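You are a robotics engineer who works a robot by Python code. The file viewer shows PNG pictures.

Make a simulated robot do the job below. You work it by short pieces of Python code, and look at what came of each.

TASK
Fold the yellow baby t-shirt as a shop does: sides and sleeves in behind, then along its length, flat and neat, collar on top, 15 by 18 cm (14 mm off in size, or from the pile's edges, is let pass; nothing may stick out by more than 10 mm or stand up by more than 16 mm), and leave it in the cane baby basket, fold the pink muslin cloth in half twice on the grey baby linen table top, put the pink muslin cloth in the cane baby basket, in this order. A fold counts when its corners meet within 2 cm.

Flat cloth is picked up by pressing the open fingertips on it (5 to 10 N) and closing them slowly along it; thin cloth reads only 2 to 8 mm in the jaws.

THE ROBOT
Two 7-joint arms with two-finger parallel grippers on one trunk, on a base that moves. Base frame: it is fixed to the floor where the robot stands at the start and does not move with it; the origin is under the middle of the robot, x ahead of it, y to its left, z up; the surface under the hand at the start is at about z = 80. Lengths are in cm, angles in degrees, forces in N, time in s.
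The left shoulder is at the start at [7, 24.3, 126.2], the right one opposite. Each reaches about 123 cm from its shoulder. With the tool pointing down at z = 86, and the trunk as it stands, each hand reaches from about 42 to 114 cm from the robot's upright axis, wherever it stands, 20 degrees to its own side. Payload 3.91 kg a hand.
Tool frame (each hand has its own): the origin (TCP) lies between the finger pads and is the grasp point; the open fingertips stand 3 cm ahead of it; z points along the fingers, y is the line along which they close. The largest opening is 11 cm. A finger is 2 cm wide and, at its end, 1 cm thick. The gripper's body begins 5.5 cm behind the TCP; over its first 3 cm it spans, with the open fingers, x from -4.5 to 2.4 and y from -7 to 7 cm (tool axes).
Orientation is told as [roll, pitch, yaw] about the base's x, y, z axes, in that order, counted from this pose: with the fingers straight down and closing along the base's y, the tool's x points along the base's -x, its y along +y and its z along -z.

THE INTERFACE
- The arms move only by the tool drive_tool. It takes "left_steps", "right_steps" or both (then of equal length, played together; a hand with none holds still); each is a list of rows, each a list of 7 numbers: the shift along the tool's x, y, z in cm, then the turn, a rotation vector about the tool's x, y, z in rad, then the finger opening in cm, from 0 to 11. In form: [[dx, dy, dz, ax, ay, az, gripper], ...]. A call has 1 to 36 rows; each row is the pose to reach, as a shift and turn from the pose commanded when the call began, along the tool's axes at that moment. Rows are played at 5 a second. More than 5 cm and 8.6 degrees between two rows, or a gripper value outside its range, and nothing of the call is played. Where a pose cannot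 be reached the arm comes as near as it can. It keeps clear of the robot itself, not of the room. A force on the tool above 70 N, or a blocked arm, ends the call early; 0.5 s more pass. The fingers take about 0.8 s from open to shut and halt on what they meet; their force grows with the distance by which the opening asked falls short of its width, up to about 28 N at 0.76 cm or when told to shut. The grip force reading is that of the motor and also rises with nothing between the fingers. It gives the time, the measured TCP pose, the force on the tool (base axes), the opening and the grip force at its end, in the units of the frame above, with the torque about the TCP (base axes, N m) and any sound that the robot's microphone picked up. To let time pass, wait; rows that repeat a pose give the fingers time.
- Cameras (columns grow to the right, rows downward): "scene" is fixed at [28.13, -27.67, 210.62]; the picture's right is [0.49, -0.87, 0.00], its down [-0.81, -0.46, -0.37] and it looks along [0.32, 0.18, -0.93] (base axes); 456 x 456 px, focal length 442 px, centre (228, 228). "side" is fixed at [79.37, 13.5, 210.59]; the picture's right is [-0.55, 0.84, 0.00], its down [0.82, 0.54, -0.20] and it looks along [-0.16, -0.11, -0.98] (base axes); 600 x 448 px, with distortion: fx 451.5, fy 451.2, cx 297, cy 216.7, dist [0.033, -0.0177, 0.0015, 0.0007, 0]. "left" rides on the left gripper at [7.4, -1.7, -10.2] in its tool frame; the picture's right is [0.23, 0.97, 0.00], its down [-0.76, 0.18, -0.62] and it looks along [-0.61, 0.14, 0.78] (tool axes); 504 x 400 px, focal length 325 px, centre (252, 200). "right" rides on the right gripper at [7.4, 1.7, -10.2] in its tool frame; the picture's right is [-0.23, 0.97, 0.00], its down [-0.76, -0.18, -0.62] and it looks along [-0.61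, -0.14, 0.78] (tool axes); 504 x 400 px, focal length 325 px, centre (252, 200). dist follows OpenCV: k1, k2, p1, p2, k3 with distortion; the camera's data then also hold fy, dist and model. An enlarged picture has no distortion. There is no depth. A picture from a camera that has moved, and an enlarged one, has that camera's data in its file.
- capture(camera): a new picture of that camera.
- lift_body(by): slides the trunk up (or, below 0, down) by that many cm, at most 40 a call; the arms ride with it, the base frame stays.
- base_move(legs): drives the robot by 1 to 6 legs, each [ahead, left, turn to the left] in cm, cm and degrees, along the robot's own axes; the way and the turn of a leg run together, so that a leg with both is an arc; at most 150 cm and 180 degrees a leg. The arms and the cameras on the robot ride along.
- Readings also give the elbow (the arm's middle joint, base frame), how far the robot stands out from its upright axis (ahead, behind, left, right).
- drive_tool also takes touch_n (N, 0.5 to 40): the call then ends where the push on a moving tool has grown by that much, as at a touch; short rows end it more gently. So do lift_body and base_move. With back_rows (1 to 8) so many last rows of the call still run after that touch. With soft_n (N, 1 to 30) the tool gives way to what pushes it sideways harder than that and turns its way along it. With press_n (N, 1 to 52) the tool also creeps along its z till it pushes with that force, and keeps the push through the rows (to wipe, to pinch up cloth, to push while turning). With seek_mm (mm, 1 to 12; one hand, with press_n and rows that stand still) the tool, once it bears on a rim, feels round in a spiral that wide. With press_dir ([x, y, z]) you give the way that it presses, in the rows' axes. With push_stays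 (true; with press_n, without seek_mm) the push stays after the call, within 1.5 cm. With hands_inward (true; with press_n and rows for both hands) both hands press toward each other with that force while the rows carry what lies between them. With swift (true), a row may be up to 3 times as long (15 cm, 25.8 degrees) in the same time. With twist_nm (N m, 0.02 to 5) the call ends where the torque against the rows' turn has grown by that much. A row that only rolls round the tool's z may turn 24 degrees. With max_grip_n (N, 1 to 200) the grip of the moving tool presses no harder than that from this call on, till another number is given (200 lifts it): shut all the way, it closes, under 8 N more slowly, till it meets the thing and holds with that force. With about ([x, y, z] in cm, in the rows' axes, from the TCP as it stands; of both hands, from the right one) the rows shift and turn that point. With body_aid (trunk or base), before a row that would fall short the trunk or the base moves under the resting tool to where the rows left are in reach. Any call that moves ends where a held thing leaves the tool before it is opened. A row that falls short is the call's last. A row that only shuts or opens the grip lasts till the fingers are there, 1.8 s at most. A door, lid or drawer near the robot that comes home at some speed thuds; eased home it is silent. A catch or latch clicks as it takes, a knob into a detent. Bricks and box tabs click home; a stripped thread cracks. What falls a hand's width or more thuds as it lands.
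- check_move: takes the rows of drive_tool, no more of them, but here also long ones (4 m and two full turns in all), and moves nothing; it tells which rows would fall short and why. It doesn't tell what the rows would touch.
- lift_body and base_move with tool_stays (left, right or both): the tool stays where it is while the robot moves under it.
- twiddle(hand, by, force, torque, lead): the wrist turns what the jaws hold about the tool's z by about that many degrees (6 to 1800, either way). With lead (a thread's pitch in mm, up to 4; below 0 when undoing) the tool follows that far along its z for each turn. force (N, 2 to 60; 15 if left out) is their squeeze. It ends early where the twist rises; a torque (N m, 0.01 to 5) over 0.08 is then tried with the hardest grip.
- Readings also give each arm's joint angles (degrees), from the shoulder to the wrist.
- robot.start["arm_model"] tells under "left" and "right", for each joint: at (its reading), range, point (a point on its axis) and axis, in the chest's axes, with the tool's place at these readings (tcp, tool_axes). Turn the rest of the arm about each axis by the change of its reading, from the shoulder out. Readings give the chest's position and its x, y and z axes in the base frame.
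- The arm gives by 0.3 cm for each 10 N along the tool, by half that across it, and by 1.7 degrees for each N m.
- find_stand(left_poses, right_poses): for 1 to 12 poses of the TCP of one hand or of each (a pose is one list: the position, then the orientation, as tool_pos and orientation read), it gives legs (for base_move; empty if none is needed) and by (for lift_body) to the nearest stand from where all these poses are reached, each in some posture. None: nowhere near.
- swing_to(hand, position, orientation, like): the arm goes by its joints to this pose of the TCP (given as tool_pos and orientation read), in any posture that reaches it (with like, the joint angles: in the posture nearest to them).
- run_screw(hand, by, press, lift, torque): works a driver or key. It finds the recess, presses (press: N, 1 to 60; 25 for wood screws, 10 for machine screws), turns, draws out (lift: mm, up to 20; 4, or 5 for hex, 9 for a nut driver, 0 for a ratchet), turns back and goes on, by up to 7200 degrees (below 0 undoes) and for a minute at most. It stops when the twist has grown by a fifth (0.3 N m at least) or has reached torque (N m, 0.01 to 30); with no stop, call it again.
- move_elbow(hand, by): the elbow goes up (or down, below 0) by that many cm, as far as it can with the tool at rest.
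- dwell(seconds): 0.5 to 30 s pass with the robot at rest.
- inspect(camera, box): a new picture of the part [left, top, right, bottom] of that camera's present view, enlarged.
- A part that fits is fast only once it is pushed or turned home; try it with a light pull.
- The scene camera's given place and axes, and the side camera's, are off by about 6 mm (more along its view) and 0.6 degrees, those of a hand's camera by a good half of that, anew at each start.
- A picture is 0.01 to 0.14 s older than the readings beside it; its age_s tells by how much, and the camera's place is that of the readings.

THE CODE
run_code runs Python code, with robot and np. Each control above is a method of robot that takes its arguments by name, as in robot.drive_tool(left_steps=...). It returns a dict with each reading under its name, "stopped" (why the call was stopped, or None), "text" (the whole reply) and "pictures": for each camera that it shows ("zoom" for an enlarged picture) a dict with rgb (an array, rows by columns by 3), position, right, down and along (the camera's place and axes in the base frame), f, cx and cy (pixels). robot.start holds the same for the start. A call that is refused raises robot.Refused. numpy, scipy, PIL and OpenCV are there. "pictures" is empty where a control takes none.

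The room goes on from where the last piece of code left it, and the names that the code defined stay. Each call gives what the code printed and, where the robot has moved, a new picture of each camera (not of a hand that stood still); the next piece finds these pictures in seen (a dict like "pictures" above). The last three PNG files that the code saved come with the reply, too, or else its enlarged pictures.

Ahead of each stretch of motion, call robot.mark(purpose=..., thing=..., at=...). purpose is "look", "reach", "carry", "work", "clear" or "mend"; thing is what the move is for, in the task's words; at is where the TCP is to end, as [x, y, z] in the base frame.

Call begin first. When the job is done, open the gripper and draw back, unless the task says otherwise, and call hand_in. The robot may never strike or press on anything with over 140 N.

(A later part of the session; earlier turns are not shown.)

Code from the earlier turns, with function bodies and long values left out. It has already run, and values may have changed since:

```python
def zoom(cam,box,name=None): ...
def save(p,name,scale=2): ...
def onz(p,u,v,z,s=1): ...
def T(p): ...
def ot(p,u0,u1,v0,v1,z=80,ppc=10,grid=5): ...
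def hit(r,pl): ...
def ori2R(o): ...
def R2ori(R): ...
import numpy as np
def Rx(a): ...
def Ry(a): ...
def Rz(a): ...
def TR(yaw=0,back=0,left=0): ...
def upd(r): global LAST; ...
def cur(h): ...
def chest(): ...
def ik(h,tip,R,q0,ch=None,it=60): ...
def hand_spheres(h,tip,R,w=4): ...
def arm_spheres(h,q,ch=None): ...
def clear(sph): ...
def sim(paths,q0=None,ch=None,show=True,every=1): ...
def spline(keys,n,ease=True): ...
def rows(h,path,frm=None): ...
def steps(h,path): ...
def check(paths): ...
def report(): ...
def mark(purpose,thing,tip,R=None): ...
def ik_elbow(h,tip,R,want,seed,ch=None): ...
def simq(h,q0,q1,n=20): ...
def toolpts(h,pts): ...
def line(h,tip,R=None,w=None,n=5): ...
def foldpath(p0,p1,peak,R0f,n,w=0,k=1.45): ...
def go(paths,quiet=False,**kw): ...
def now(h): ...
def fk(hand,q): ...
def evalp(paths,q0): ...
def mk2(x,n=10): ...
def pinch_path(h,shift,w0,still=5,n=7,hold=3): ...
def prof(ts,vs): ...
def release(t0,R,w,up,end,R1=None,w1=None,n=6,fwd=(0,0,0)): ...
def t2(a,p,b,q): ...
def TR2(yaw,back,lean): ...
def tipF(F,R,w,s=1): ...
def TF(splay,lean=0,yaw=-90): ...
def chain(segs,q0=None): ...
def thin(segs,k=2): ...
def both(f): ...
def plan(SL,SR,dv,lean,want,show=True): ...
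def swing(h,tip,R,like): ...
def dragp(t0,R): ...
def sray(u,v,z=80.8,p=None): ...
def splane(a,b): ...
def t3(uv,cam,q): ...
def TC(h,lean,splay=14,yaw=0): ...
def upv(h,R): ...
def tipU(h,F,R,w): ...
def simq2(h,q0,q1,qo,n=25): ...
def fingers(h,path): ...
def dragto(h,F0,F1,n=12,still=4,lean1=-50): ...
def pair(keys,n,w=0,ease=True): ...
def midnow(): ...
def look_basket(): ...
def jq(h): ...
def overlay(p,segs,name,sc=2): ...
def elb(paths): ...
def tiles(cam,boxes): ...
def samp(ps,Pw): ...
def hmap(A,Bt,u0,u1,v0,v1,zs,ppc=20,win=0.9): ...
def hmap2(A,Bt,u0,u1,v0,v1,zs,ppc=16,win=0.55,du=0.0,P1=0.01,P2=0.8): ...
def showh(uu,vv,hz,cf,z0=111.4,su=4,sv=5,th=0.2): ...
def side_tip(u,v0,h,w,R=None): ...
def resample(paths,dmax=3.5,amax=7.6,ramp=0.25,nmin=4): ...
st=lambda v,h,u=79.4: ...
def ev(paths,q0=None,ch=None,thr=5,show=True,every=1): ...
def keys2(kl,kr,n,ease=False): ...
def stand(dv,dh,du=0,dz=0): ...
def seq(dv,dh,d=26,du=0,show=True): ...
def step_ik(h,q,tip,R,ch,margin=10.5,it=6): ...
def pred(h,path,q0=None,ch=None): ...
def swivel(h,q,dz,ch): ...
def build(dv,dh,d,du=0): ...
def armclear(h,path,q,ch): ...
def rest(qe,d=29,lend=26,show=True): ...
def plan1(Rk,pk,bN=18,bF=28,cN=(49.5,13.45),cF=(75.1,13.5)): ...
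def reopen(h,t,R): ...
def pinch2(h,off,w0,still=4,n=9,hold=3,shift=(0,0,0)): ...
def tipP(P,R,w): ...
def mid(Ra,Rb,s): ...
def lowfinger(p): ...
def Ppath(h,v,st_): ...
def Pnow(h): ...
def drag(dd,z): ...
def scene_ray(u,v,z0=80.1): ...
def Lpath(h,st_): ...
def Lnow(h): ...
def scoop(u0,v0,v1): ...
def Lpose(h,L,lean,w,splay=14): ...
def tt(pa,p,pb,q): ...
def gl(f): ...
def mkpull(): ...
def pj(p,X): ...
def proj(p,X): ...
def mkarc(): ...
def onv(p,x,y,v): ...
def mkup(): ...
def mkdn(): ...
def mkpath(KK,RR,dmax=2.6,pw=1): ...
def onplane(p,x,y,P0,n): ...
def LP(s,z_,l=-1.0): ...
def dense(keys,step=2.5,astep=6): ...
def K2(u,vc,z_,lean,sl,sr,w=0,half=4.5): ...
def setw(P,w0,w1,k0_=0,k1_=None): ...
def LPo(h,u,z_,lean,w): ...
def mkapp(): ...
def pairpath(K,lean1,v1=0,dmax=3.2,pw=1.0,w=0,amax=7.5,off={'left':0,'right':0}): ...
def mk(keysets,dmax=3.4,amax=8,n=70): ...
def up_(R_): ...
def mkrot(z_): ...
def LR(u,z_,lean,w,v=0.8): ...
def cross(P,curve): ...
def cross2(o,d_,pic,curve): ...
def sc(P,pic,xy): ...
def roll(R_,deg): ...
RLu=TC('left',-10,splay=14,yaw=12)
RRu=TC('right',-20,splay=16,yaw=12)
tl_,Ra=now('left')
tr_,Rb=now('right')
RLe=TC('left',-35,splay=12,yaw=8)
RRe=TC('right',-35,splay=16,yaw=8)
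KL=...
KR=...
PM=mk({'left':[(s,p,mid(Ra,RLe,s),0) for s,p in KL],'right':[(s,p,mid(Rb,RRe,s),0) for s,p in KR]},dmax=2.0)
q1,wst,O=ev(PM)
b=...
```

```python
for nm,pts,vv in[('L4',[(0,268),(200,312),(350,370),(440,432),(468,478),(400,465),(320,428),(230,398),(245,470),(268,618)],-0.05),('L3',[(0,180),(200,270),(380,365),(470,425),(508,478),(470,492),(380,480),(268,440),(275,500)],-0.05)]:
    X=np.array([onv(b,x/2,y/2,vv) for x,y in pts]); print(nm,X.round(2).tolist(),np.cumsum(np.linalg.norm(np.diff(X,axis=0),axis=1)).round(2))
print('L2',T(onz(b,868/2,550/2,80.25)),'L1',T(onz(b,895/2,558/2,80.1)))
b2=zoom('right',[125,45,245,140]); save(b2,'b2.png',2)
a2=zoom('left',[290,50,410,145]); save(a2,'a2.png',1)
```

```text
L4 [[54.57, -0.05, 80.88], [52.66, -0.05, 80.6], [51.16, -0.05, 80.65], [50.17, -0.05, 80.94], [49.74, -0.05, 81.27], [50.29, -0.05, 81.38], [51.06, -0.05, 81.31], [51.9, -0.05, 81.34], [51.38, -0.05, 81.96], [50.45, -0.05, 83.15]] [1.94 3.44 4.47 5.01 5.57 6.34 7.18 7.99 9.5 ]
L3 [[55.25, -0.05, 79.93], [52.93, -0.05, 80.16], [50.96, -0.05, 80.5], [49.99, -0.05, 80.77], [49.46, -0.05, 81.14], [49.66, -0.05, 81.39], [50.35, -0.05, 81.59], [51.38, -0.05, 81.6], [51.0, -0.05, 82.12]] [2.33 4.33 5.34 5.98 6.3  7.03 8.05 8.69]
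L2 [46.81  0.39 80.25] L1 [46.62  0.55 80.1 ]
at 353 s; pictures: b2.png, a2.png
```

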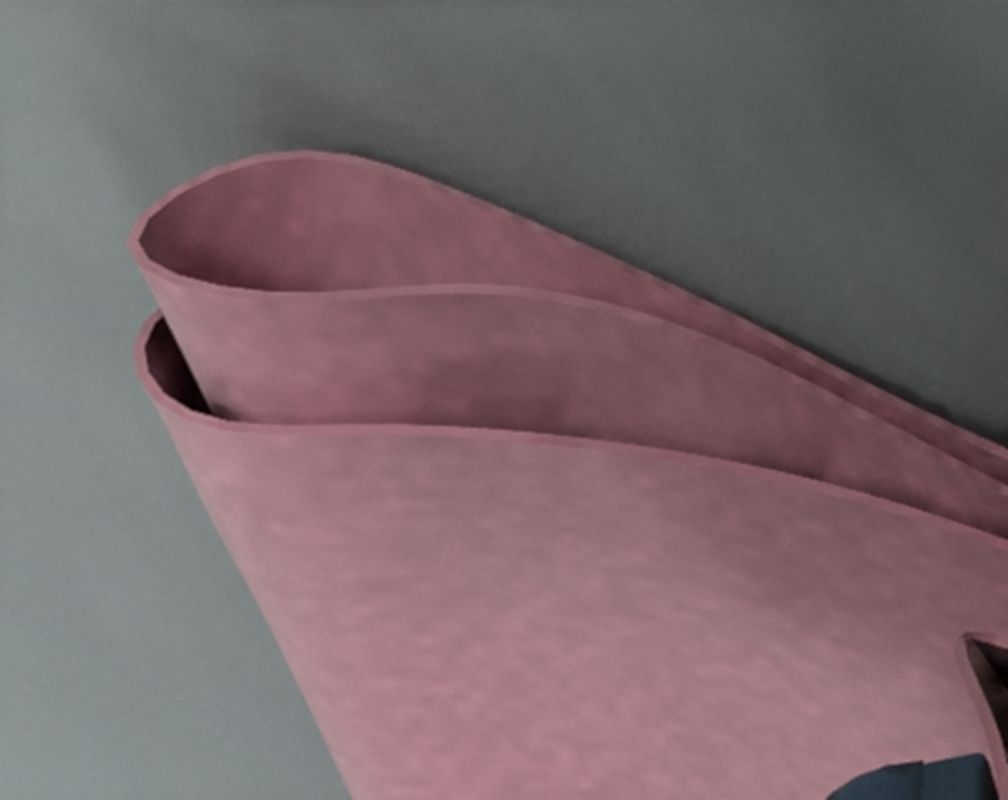

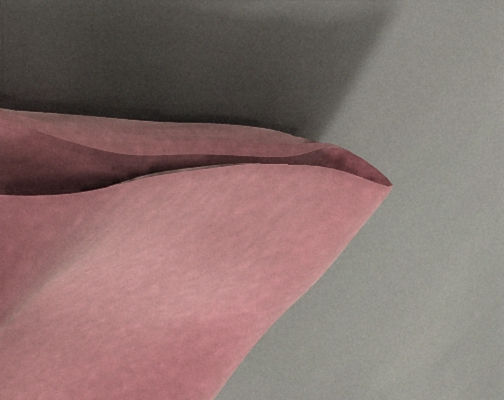

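```python
tl_,Ra=now('left'); tr_,Rb=now('right')
RLu=TC('left',-14,splay=13,yaw=1); RRu=TC('right',-16,splay=16,yaw=1)
KL=[(0.25,(50.3,10.45,87.8)),(0.5,(54.6,10.55,91.3)),(0.7,(58.8,10.5,92.4)),(0.86,(61.6,10.4,92.0)),(1,(61.7,10.4,90.3))]
KR=[(0.25,(51.9,1.0,86.8)),(0.5,(55.2,1.0,90.6)),(0.7,(59.0,0.9,92.2)),(0.86,(61.8,0.8,92.1)),(1,(61.8,0.8,90.8))]
PM=mk({'left':[(s,p,mid(Ra,RLu,min(1,s*1.3)),0) for s,p in KL],'right':[(s,p,mid(Rb,RRu,min(1,s*1.3)),0) for s,p in KR]},dmax=2.3)
print(len(PM['left'])); q1,wst,O=ev(PM); print([round(float(np.linalg.norm(p[0]-q[0])),1) for p,q in zip(PM['left'],PM['right'])])
if min(v[0] for v in wst.values())>2.0:
    mark('mend','pink muslin cloth',PM['right'][-1][0],PM['right'][-1][1])
    r=go(PM); print([k for k in r if 'leant' in k])
    z=zoom('scene',[150,230,250,330]); save(ot(z,40,66,-8,18,ppc=30,z=80.4,grid=2),'pk.png',1)
    s2=zoom('side',[245,170,325,230]); save(s2,'s2.png',1)
```

```text
12
{'arms': (3.2, 3)}
   left elbow v 10.0 14.8 z 99.8 103.5 end [  7.  14. 103.] q [ 26.  16. -35.  90.  41. -88. -89.] q4max 107.0
   right elbow v -54.9 -52.9 z 109.6 115.3 end [ 62. -55. 115.] q [ 42.  33. -73. 104.  31. -75.  10.] q4max 110.0
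[9.7, 9.7, 9.7, 9.6, 9.6, 9.6, 9.6, 9.6, 9.6, 9.6, 9.6, 9.6]
t 356.4 stopped None
  left tip [61.66 10.45 90.32] z [ 0.24 -0.22 -0.95] y [0.97 0.02 0.24] F [ 1.17  0.26 -0.1 ] w 0.22 gf 21.0 elbow [  6.26  14.38 103.5 ] q [25.9, 17.3, -35.8, 92.2, 41.2, -88.4, -87.6]
  right tip [61.78  0.81 90.7 ] z [ 0.26  0.28 -0.92] y [-0.96 -0.02 -0.28] F [-0.9 -0.1  0. ] w 0.22 gf 27.9 elbow [ 62.13 -55.35 114.9 ] q [42.2, 33.0, -73.3, 105.7, 30.2, -76.0, 10.3]
  chest [  1.98 -34.9  149.15] {}
[]
at 356 s; pictures: scene, right, left, side, pk.png, s2.png
```

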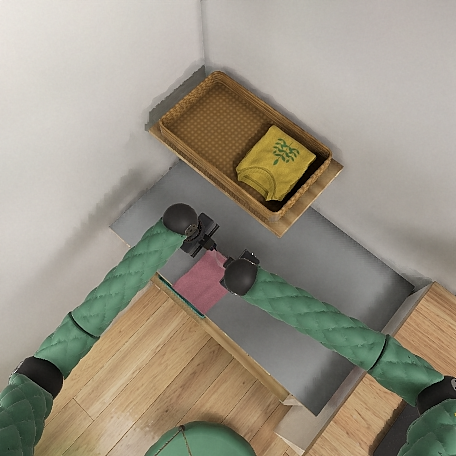

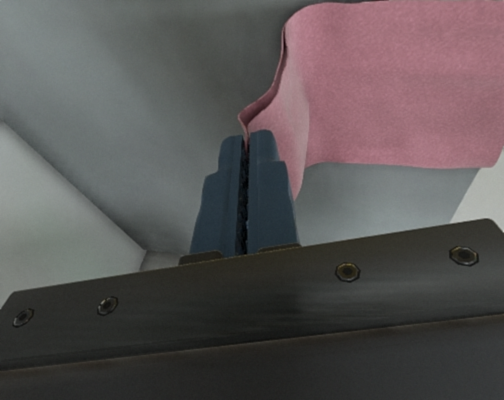

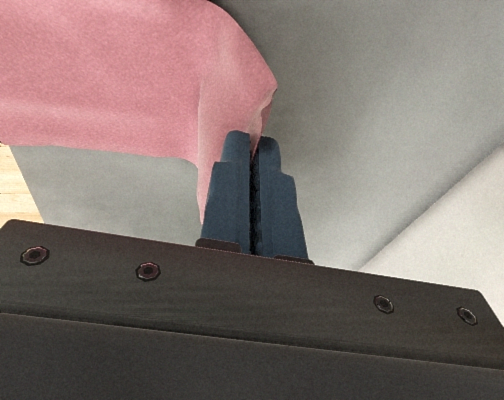

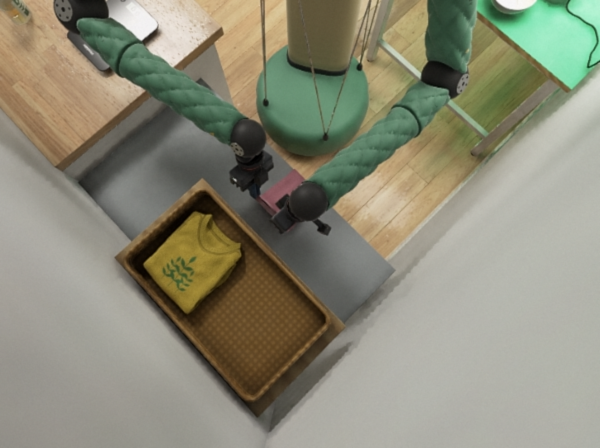

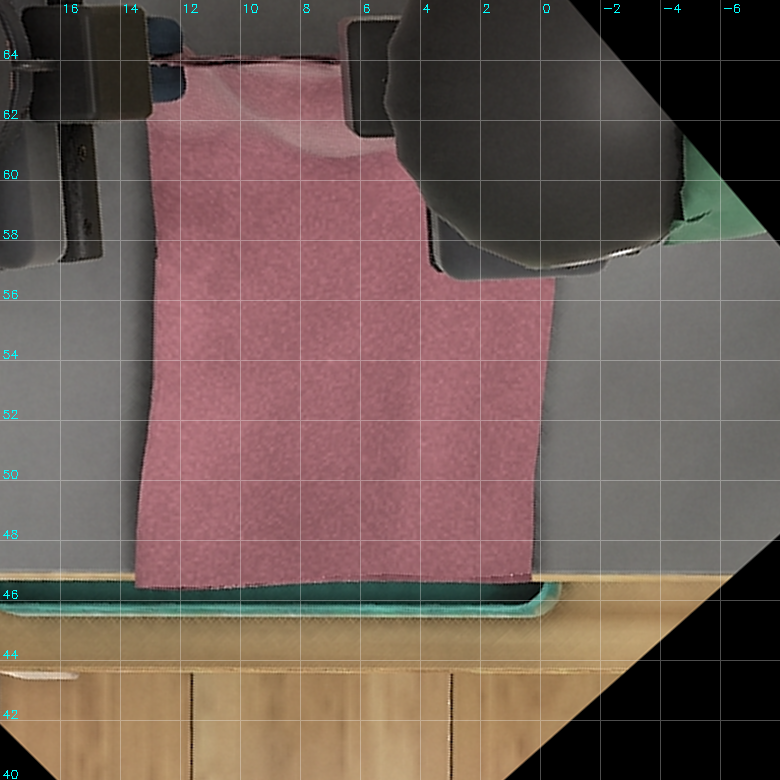

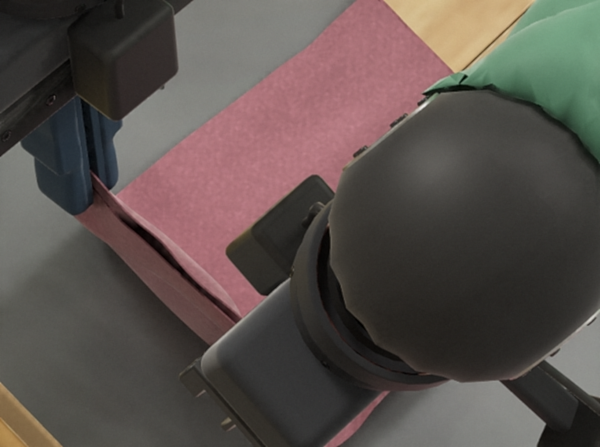

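```python
tl_,Ra=now('left'); tr_,Rb=now('right')
RLe=TC('left',-32,splay=12,yaw=0); RRe=TC('right',-32,splay=16,yaw=0)
KL=[(0.2,(59.0,10.5,89.7)),(0.5,(54.9,10.6,88.1)),(0.77,(51.9,10.7,85.3)),(1,(50.1,10.8,82.5))]
KR=[(0.2,(59.0,0.9,90.3)),(0.5,(54.8,1.0,88.3)),(0.77,(51.7,1.1,85.3)),(1,(49.8,1.2,82.5))]
PM=mk({'left':[(s,p,mid(Ra,RLe,s),0) for s,p in KL],'right':[(s,p,mid(Rb,RRe,s),0) for s,p in KR]},dmax=2.3)
print(len(PM['left'])); q1,wst,O=ev(PM); print([round(float(np.linalg.norm(p[0]-q[0])),1) for p,q in zip(PM['left'],PM['right'])])
if min(v[0] for v in wst.values())>2.0:
    mark('mend','pink muslin cloth',PM['right'][-1][0],PM['right'][-1][1])
    r=go(PM); print([k for k in r if 'leant' in k])
    z=zoom('scene',[150,230,250,330]); save(ot(z,40,66,-8,18,ppc=30,z=80.4,grid=2),'pk.png',1)
    b=zoom('right',[180,50,360,193]); save(b,'b.png',2)
    a=zoom('left',[140,40,320,183]); save(a,'a.png',2)
```

```text
10
{'arms': (3.0, 9)}
   left elbow v 12.6 14.7 z 100.7 103.2 end [-11.  13. 101.] q [  8.  26. -31. 102.  41. -63. -98.] q4max 102.0
   right elbow v -54.8 -51.2 z 108.0 114.6 end [ 56. -51. 108.] q [ 35.  25. -84. 104.   2. -82.  23.] q4max 108.0
[9.6, 9.6, 9.6, 9.6, 9.6, 9.6, 9.6, 9.6, 9.6, 9.6]
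t 359.6 stopped None
  left tip [50.08 10.88 82.45] z [ 0.52 -0.21 -0.83] y [0.85 0.   0.53] F [0.59 0.13 0.2 ] w 0.22 gf 20.2 elbow [-11.84  11.94 100.6 ] q [7.0, 26.2, -30.4, 102.4, 40.3, -63.0, -97.8]
  right tip [49.67  1.29 82.36] z [ 0.51  0.28 -0.82] y [-0.85 -0.   -0.53] F [-0.82  0.02  0.1 ] w 0.22 gf 28.3 elbow [ 55.74 -51.43 108.3 ] q [35.4, 25.3, -84.4, 104.8, 2.0, -82.7, 23.0]
  chest [  1.62 -34.89 149.14] {}
[]
at 360 s; pictures: scene, right, left, side, pk.png, b.png, a.png
```

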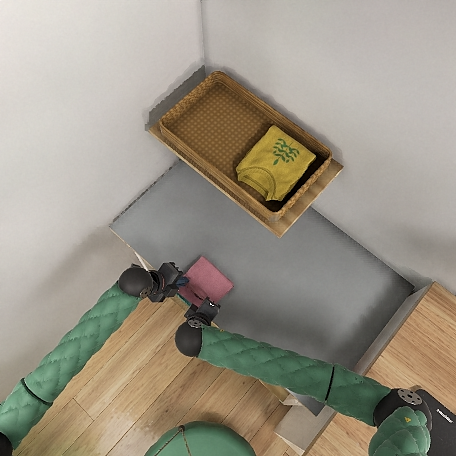

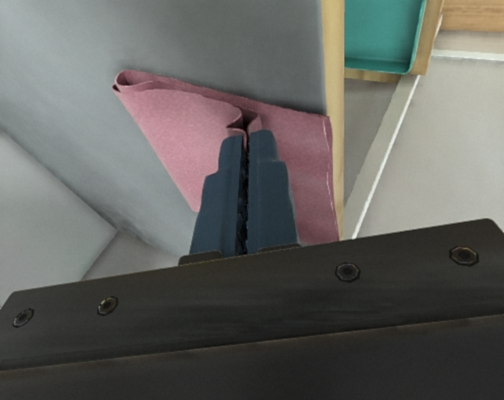

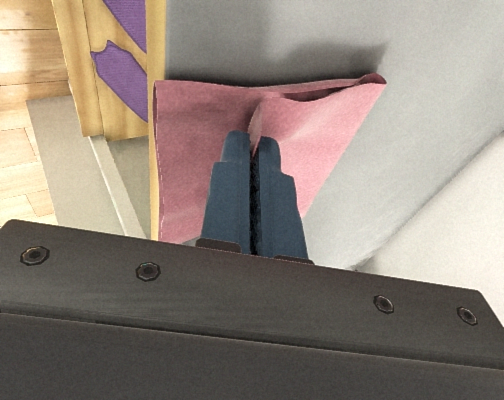

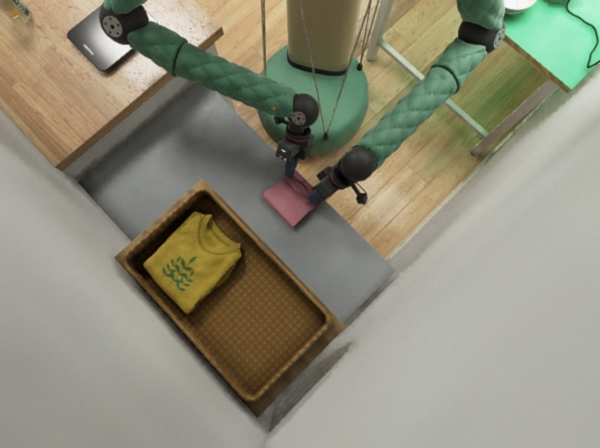

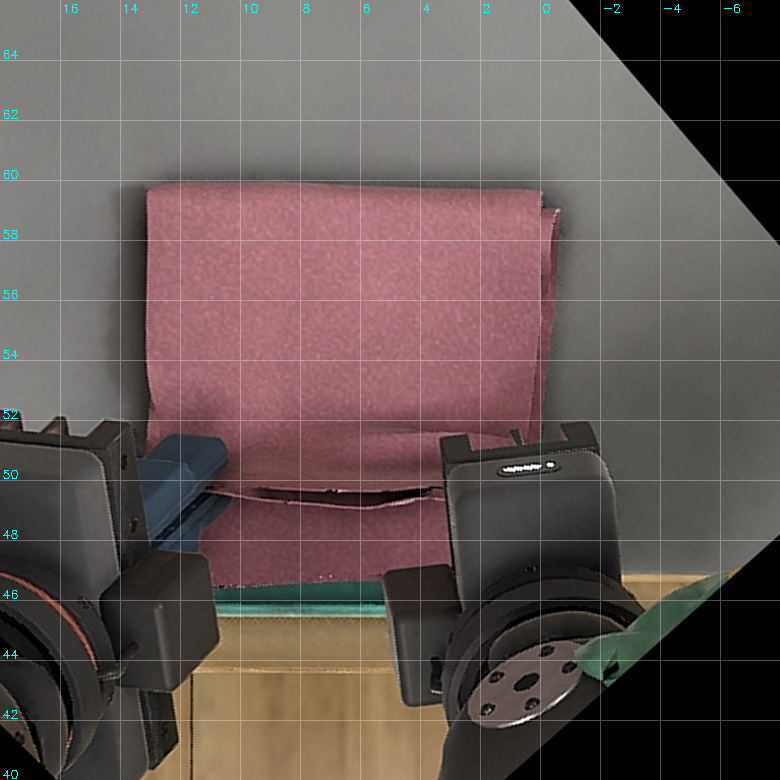

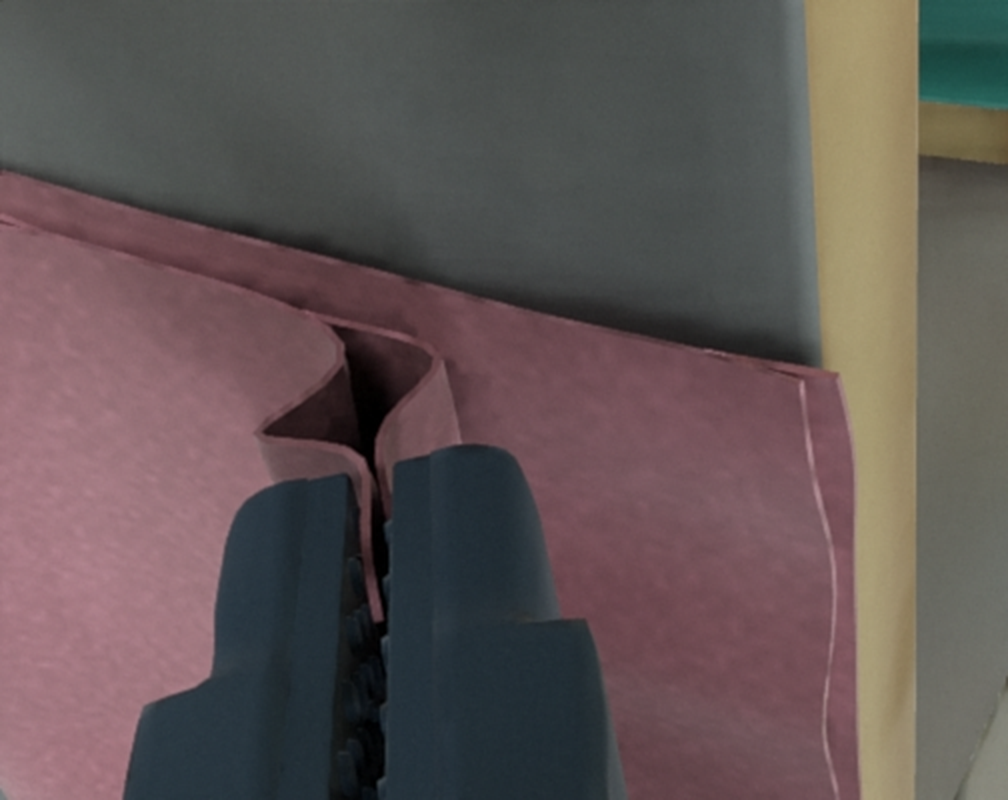

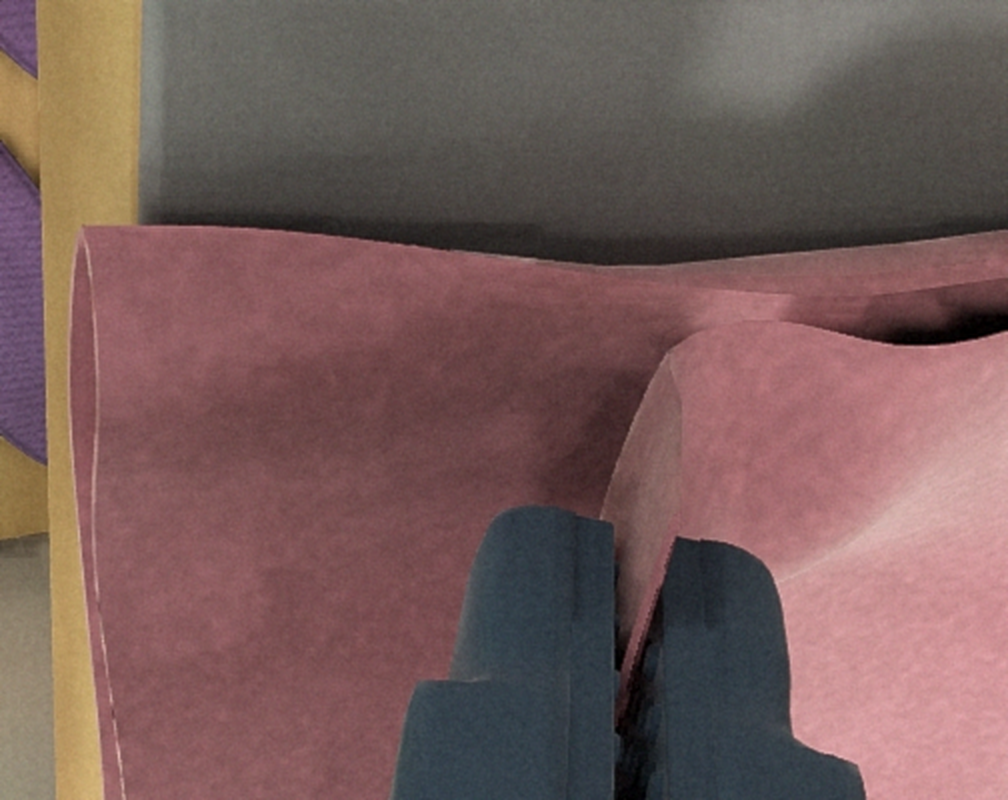

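```python
import inspect as _i
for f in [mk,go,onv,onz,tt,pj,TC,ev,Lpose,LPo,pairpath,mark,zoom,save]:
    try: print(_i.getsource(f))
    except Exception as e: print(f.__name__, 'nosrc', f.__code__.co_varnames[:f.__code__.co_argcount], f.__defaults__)
print(now('left'),now('right'))
a=zoom('left',[0,0,504,400]) if False else robot.capture(camera='left')['pictures']['left']
b=robot.capture(camera='right')['pictures']['right']
save(a,'a.png',2); save(b,'b.png',2)
z=zoom('scene',[150,230,250,330]); save(ot(z,40,66,-8,18,ppc=30,z=80.4,grid=2),'pk.png',1)
```

```text
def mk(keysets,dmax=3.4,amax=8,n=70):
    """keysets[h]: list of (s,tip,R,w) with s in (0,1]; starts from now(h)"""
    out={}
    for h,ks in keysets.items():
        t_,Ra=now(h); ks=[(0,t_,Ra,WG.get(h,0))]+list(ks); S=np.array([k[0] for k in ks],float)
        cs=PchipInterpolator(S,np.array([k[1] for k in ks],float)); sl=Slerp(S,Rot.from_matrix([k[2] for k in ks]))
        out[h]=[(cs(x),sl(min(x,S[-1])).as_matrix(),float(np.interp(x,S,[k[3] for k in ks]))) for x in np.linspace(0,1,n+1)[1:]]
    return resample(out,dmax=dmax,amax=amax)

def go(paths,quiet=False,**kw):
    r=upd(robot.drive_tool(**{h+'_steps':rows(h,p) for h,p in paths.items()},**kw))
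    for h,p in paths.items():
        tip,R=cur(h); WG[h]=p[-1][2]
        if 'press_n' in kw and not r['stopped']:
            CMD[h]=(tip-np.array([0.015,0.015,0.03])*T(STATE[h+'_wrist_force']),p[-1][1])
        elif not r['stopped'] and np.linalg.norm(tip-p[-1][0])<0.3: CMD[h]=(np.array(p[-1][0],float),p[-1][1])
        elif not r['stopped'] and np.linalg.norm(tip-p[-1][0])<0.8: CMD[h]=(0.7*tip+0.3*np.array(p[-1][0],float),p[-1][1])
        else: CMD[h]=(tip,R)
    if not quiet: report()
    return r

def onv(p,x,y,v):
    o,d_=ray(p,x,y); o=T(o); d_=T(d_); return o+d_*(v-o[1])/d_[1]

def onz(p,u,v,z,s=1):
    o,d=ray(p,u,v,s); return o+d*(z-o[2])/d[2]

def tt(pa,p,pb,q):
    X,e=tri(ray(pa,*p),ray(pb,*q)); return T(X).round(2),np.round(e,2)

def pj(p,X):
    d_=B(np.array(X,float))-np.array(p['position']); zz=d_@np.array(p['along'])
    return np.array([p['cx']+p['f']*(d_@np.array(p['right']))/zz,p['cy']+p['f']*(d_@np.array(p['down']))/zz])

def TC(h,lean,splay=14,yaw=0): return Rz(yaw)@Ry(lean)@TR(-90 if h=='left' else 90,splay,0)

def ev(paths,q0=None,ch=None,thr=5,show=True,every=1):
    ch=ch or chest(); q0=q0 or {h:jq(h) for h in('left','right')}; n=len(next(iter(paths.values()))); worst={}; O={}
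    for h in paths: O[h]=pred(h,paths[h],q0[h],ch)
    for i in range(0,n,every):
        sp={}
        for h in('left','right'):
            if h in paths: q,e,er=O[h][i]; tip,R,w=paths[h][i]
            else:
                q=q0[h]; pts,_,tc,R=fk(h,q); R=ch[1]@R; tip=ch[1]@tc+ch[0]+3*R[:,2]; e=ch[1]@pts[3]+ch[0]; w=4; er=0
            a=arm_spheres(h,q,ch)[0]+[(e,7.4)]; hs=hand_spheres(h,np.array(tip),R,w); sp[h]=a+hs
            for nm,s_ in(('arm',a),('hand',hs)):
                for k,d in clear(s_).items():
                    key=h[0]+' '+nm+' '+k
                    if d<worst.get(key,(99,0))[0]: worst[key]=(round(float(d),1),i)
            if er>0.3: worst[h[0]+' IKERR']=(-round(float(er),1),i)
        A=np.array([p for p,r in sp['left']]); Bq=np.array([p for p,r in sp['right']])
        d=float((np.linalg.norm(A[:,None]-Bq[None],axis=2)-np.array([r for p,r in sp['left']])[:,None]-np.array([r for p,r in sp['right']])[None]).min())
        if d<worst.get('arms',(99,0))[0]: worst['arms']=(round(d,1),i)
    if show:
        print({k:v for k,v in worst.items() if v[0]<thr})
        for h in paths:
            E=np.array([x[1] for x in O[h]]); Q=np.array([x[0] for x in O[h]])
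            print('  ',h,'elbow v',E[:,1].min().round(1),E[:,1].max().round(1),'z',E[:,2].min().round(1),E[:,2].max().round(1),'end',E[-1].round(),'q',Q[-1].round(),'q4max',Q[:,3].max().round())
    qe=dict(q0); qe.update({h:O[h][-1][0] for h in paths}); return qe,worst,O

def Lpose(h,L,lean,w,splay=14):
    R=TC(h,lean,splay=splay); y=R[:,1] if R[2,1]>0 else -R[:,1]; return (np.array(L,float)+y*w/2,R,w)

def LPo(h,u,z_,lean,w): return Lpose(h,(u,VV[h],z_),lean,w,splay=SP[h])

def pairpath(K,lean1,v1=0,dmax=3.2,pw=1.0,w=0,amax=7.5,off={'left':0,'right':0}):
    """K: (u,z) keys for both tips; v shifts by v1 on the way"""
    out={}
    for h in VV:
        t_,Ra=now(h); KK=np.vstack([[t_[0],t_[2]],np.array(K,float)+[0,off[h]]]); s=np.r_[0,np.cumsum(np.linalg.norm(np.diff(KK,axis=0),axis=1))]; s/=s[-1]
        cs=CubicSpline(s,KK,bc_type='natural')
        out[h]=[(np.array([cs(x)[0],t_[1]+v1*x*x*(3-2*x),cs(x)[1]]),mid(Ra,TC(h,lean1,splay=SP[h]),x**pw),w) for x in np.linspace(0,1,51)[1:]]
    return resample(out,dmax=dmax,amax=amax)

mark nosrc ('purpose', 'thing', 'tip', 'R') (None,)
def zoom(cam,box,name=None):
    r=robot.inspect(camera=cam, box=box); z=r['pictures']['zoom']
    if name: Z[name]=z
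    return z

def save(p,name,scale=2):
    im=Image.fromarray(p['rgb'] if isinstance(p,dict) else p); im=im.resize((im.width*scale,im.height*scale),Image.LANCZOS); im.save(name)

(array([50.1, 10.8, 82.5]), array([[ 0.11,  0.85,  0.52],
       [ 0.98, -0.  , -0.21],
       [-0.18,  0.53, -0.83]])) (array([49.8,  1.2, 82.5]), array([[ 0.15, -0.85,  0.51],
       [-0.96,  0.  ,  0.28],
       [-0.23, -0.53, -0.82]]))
at 360 s; pictures: a.png, b.png, pk.png
```

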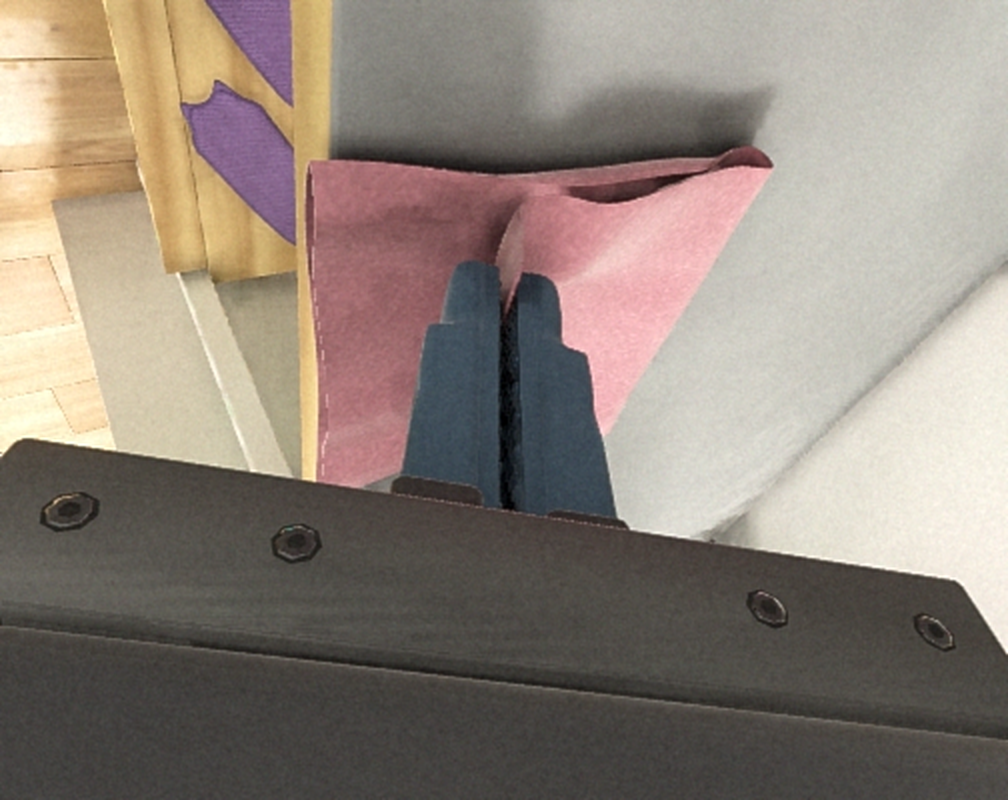

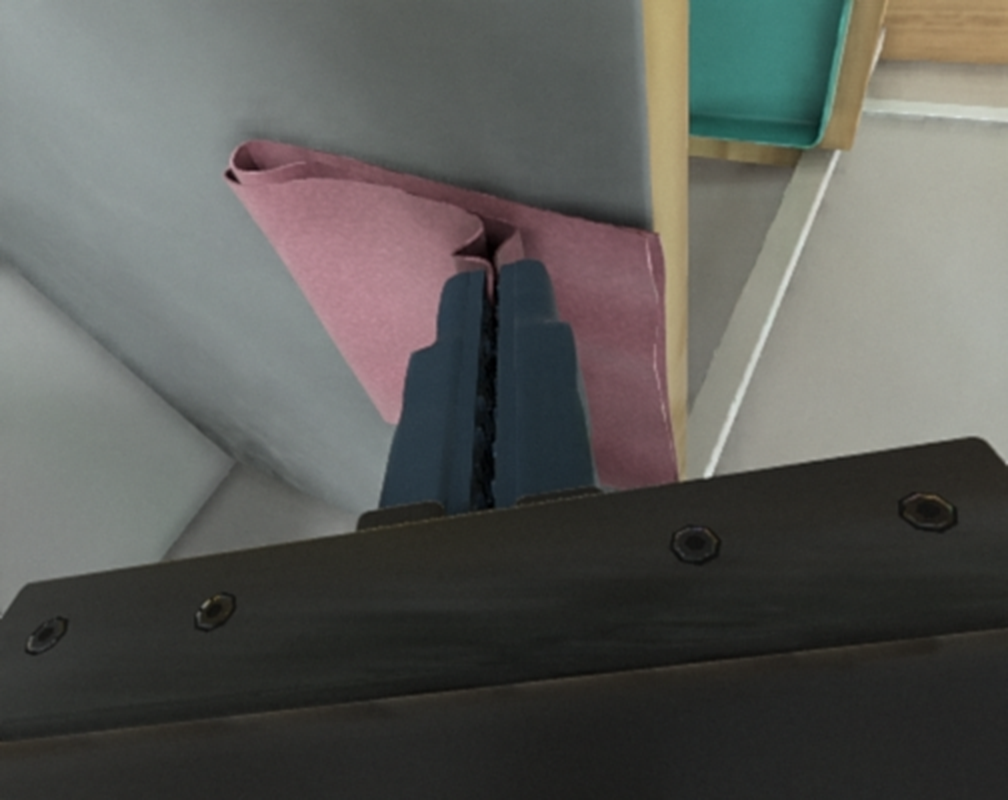

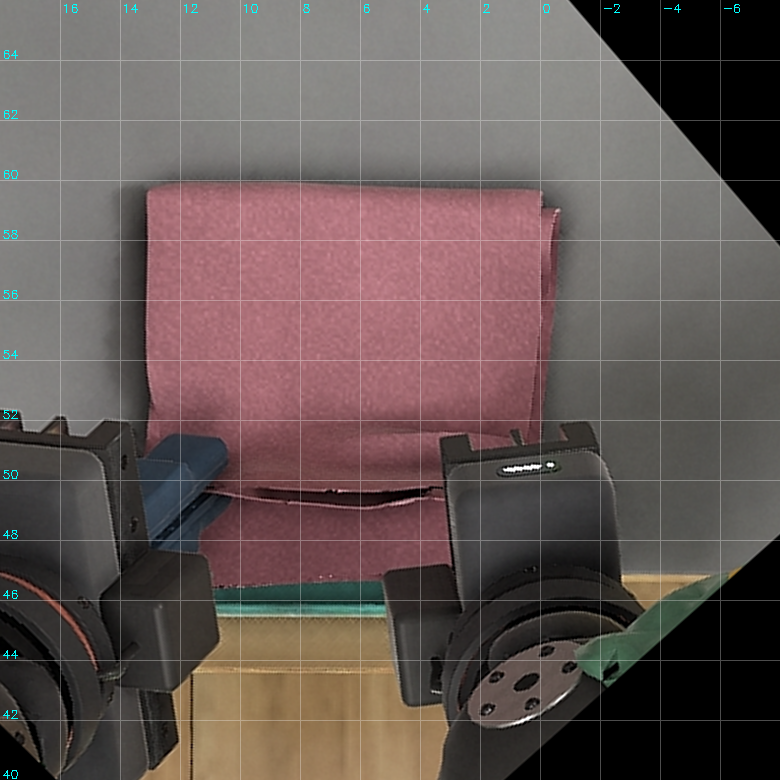

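```python
zb=zoom('right',[100,50,350,200]); za=zoom('left',[140,50,400,200])
print(zb['rgb'].shape, za['rgb'].shape)
save(zb,'b.png',2); save(za,'a.png',2)
```

```text
(400, 504, 3) (400, 504, 3)
at 360 s; pictures: b.png, a.png
```

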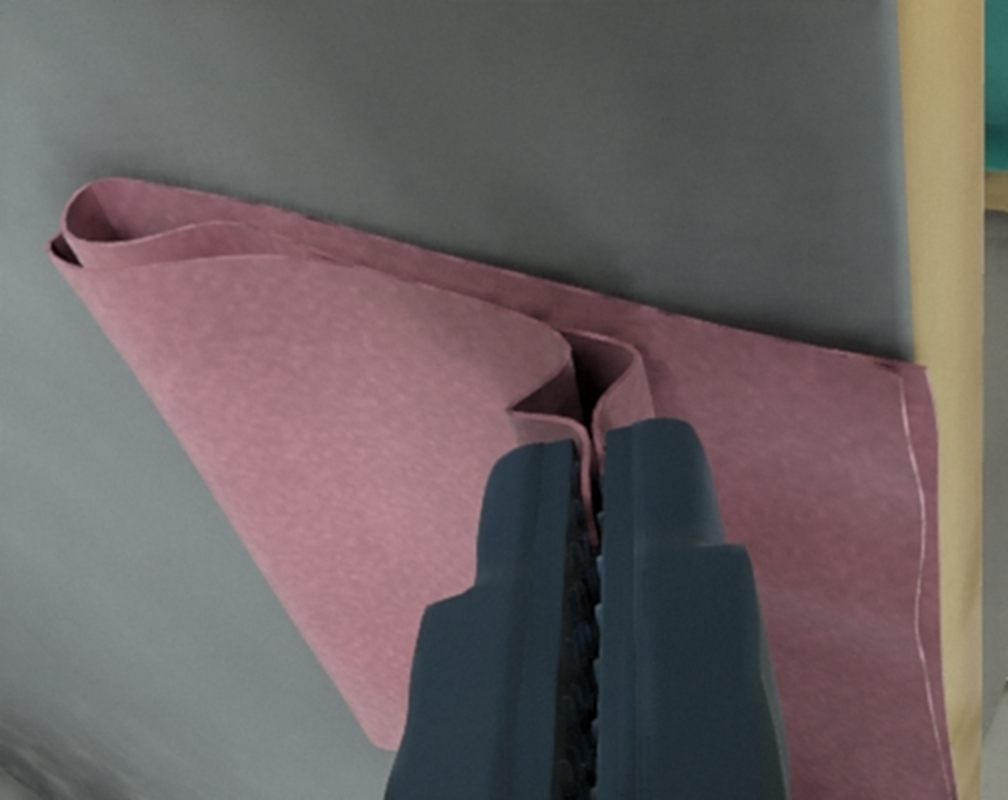

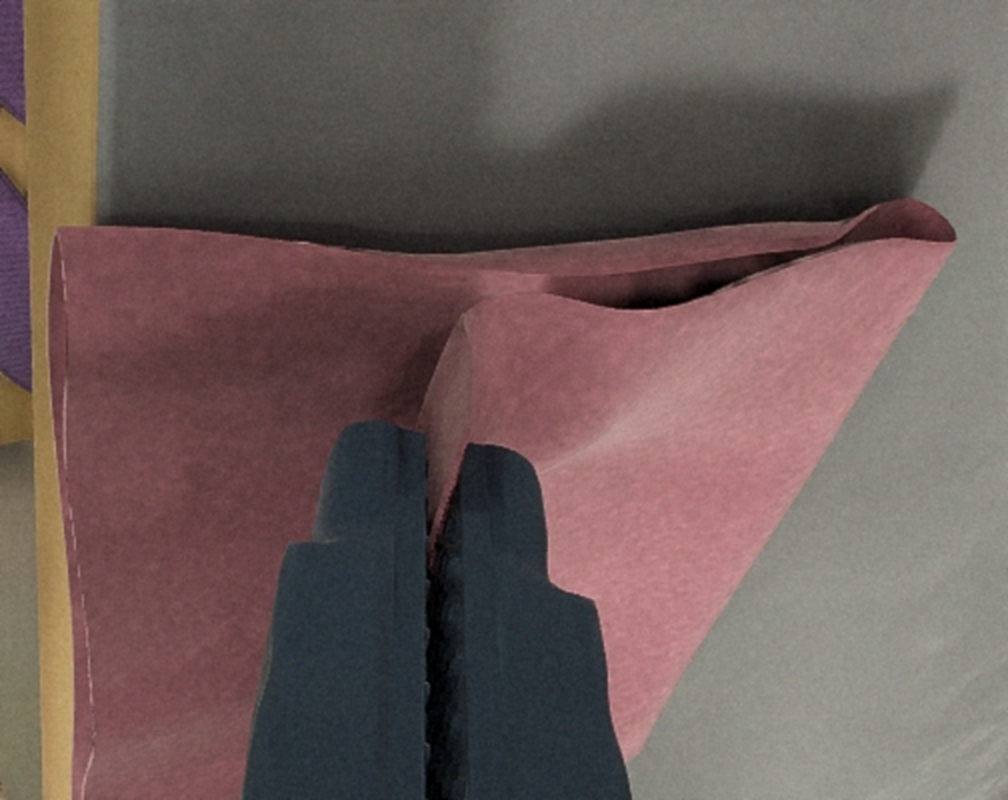

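```python
L4=[(50,250),(80,268),(200,257),(290,255),(400,275),(500,308),(555,328),(570,350),(555,375),(508,408),(570,418),(585,435),(592,540)]
L3=[(65,225),(100,243),(220,222),(330,258),(450,293),(565,332),(610,335),(640,352),(610,385),(593,415),(595,470),(598,560)]
for nm,L,vv in (('L4',L4,0.0),('L3',L3,-0.3)):
    for v_ in (vv,vv+0.3):
        P=np.array([onv(zb,x/2,y/2,v_) for x,y in L]); s=np.r_[0,np.cumsum(np.linalg.norm(np.diff(P,axis=0),axis=1))]
        print(nm,v_); print(np.c_[P,s].round(2).tolist())
for x,y in [(927,367),(900,375),(110,178)]: print(T(onz(zb,x/2,y/2,80.2)).round(2))
LT=[(955,238),(900,238),(800,262),(700,300),(640,308),(550,293),(490,297),(468,312)]
for v_ in (13.0,13.3):
    P=np.array([onv(za,x/2,y/2,v_) for x,y in LT]); s=np.r_[0,np.cumsum(np.linalg.norm(np.diff(P,axis=0),axis=1))]; print(np.c_[P,s].round(2).tolist())
for zz in (80.2,80.5): print(T(onz(za,58/2,228/2,zz)).round(2))
```

```text
L4 0.0
[[59.25, 0.0, 81.29, 0.0], [58.42, 0.0, 81.52, 0.86], [56.63, 0.0, 80.91, 2.75], [55.26, 0.0, 80.59, 4.16], [53.42, 0.0, 80.61, 5.99], [51.75, 0.0, 80.86, 7.69], [50.88, 0.0, 81.02, 8.57], [50.51, 0.0, 81.31, 9.04], [50.48, 0.0, 81.72, 9.45], [50.76, 0.0, 82.33, 10.12], [49.97, 0.0, 82.29, 10.91], [49.68, 0.0, 82.47, 11.26], [48.88, 0.0, 83.77, 12.78]]
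L4 0.3
[[59.77, 0.3, 81.0, 0.0], [58.92, 0.3, 81.23, 0.88], [57.07, 0.3, 80.61, 2.84], [55.66, 0.3, 80.28, 4.29], [53.76, 0.3, 80.3, 6.18], [52.04, 0.3, 80.56, 7.93], [51.14, 0.3, 80.72, 8.84], [50.76, 0.3, 81.02, 9.32], [50.73, 0.3, 81.45, 9.75], [51.01, 0.3, 82.08, 10.44], [50.2, 0.3, 82.03, 11.25], [49.9, 0.3, 82.22, 11.61], [49.08, 0.3, 83.56, 13.18]]
L3 -0.3
[[58.91, -0.3, 81.07, 0.0], [58.0, -0.3, 81.28, 0.93], [56.39, -0.3, 80.52, 2.72], [54.25, -0.3, 80.83, 4.88], [52.24, -0.3, 81.07, 6.9], [50.47, -0.3, 81.35, 8.69], [49.93, -0.3, 81.27, 9.24], [49.47, -0.3, 81.44, 9.73], [49.55, -0.3, 81.98, 10.28], [49.51, -0.3, 82.44, 10.74], [49.11, -0.3, 83.14, 11.55], [48.5, -0.3, 84.19, 12.76]]
L3 0.0
[[59.43, 0.0, 80.76, 0.0], [58.5, 0.0, 80.98, 0.96], [56.83, 0.0, 80.19, 2.81], [54.63, 0.0, 80.52, 5.03], [52.55, 0.0, 80.76, 7.13], [50.73, 0.0, 81.05, 8.97], [50.17, 0.0, 80.97, 9.54], [49.69, 0.0, 81.15, 10.05], [49.77, 0.0, 81.71, 10.62], [49.74, 0.0, 82.18, 11.09], [49.32, 0.0, 82.9, 11.92], [48.69, 0.0, 83.99, 13.18]]
[46.73  0.41 80.2 ]
[47.04  0.59 80.2 ]
[58.64 -0.48 80.2 ]
[[58.63, 13.0, 81.59, 0.0], [57.63, 13.0, 81.43, 1.01], [55.52, 13.0, 81.64, 3.13], [53.47, 13.0, 82.08, 5.23], [52.54, 13.0, 82.06, 6.15], [51.54, 13.0, 81.58, 7.26], [50.75, 13.0, 81.51, 8.06], [50.34, 13.0, 81.71, 8.52]]
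[[58.01, 13.3, 81.96, 0.0], [57.06, 13.3, 81.81, 0.97], [55.03, 13.3, 82.01, 3.01], [53.05, 13.3, 82.42, 5.03], [52.16, 13.3, 82.41, 5.92], [51.2, 13.3, 81.94, 6.99], [50.44, 13.3, 81.88, 7.75], [50.04, 13.3, 82.07, 8.19]]
[46.26 13.47 80.2 ]
[46.16 13.67 80.5 ]
at 360 s; pictures: none, as the robot has not moved
```

```python
tl=np.array([49.55,10.88,82.65]); tr=np.array([48.45,1.3,82.6])
Rl=TC('left',-44,splay=12); Rr=TC('right',-44,splay=16)
p=mk({'left':[(1,tl,Rl,0)],'right':[(1,tr,Rr,0)]},dmax=0.5,amax=4)
print(len(p['left'])); ev(p)
mark('work','pink muslin cloth',tr,Rr)
r=go(p); print([k for k in r if 'leant' in k])
zb=zoom('right',[100,50,350,200]); za=zoom('left',[140,50,400,200])
save(zb,'b.png',2); save(za,'a.png',2)
z=zoom('scene',[150,230,250,330]); save(ot(z,40,66,-8,18,ppc=30,z=80.4,grid=2),'pk.png',1)
```

```text
7
{'arms': (3.0, 0)}
   left elbow v 11.0 12.2 z 100.4 100.4 end [-15.  11. 100.] q [   3.   27.  -29.  102.   44.  -49. -105.] q4max 102.0
   right elbow v -51.0 -49.3 z 107.4 108.3 end [ 55. -49. 107.] q [ 35.  23. -89. 103. -10. -88.  25.] q4max 104.0
t 361.4 stopped None
  left tip [49.45 10.95 82.65] z [ 0.68 -0.21 -0.7 ] y [0.72 0.   0.69] F [0.  0.  0.6] w 0.22 gf 21.0 elbow [-15.8   10.86 100.7 ] q [2.5, 27.6, -28.5, 103.3, 43.8, -49.2, -104.6]
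  right tip [48.32  1.41 82.5 ] z [ 0.67  0.27 -0.69] y [-0.72 -0.   -0.7 ] F [-0.88 -0.19 -0.3 ] w 0.22 gf 28.1 elbow [ 54.39 -49.47 107.1 ] q [34.9, 22.6, -88.9, 103.3, -10.8, -89.2, 24.7]
  chest [  1.5  -34.87 149.15] {}
[]
at 361 s; pictures: scene, right, left, side, b.png, a.png, pk.png
```

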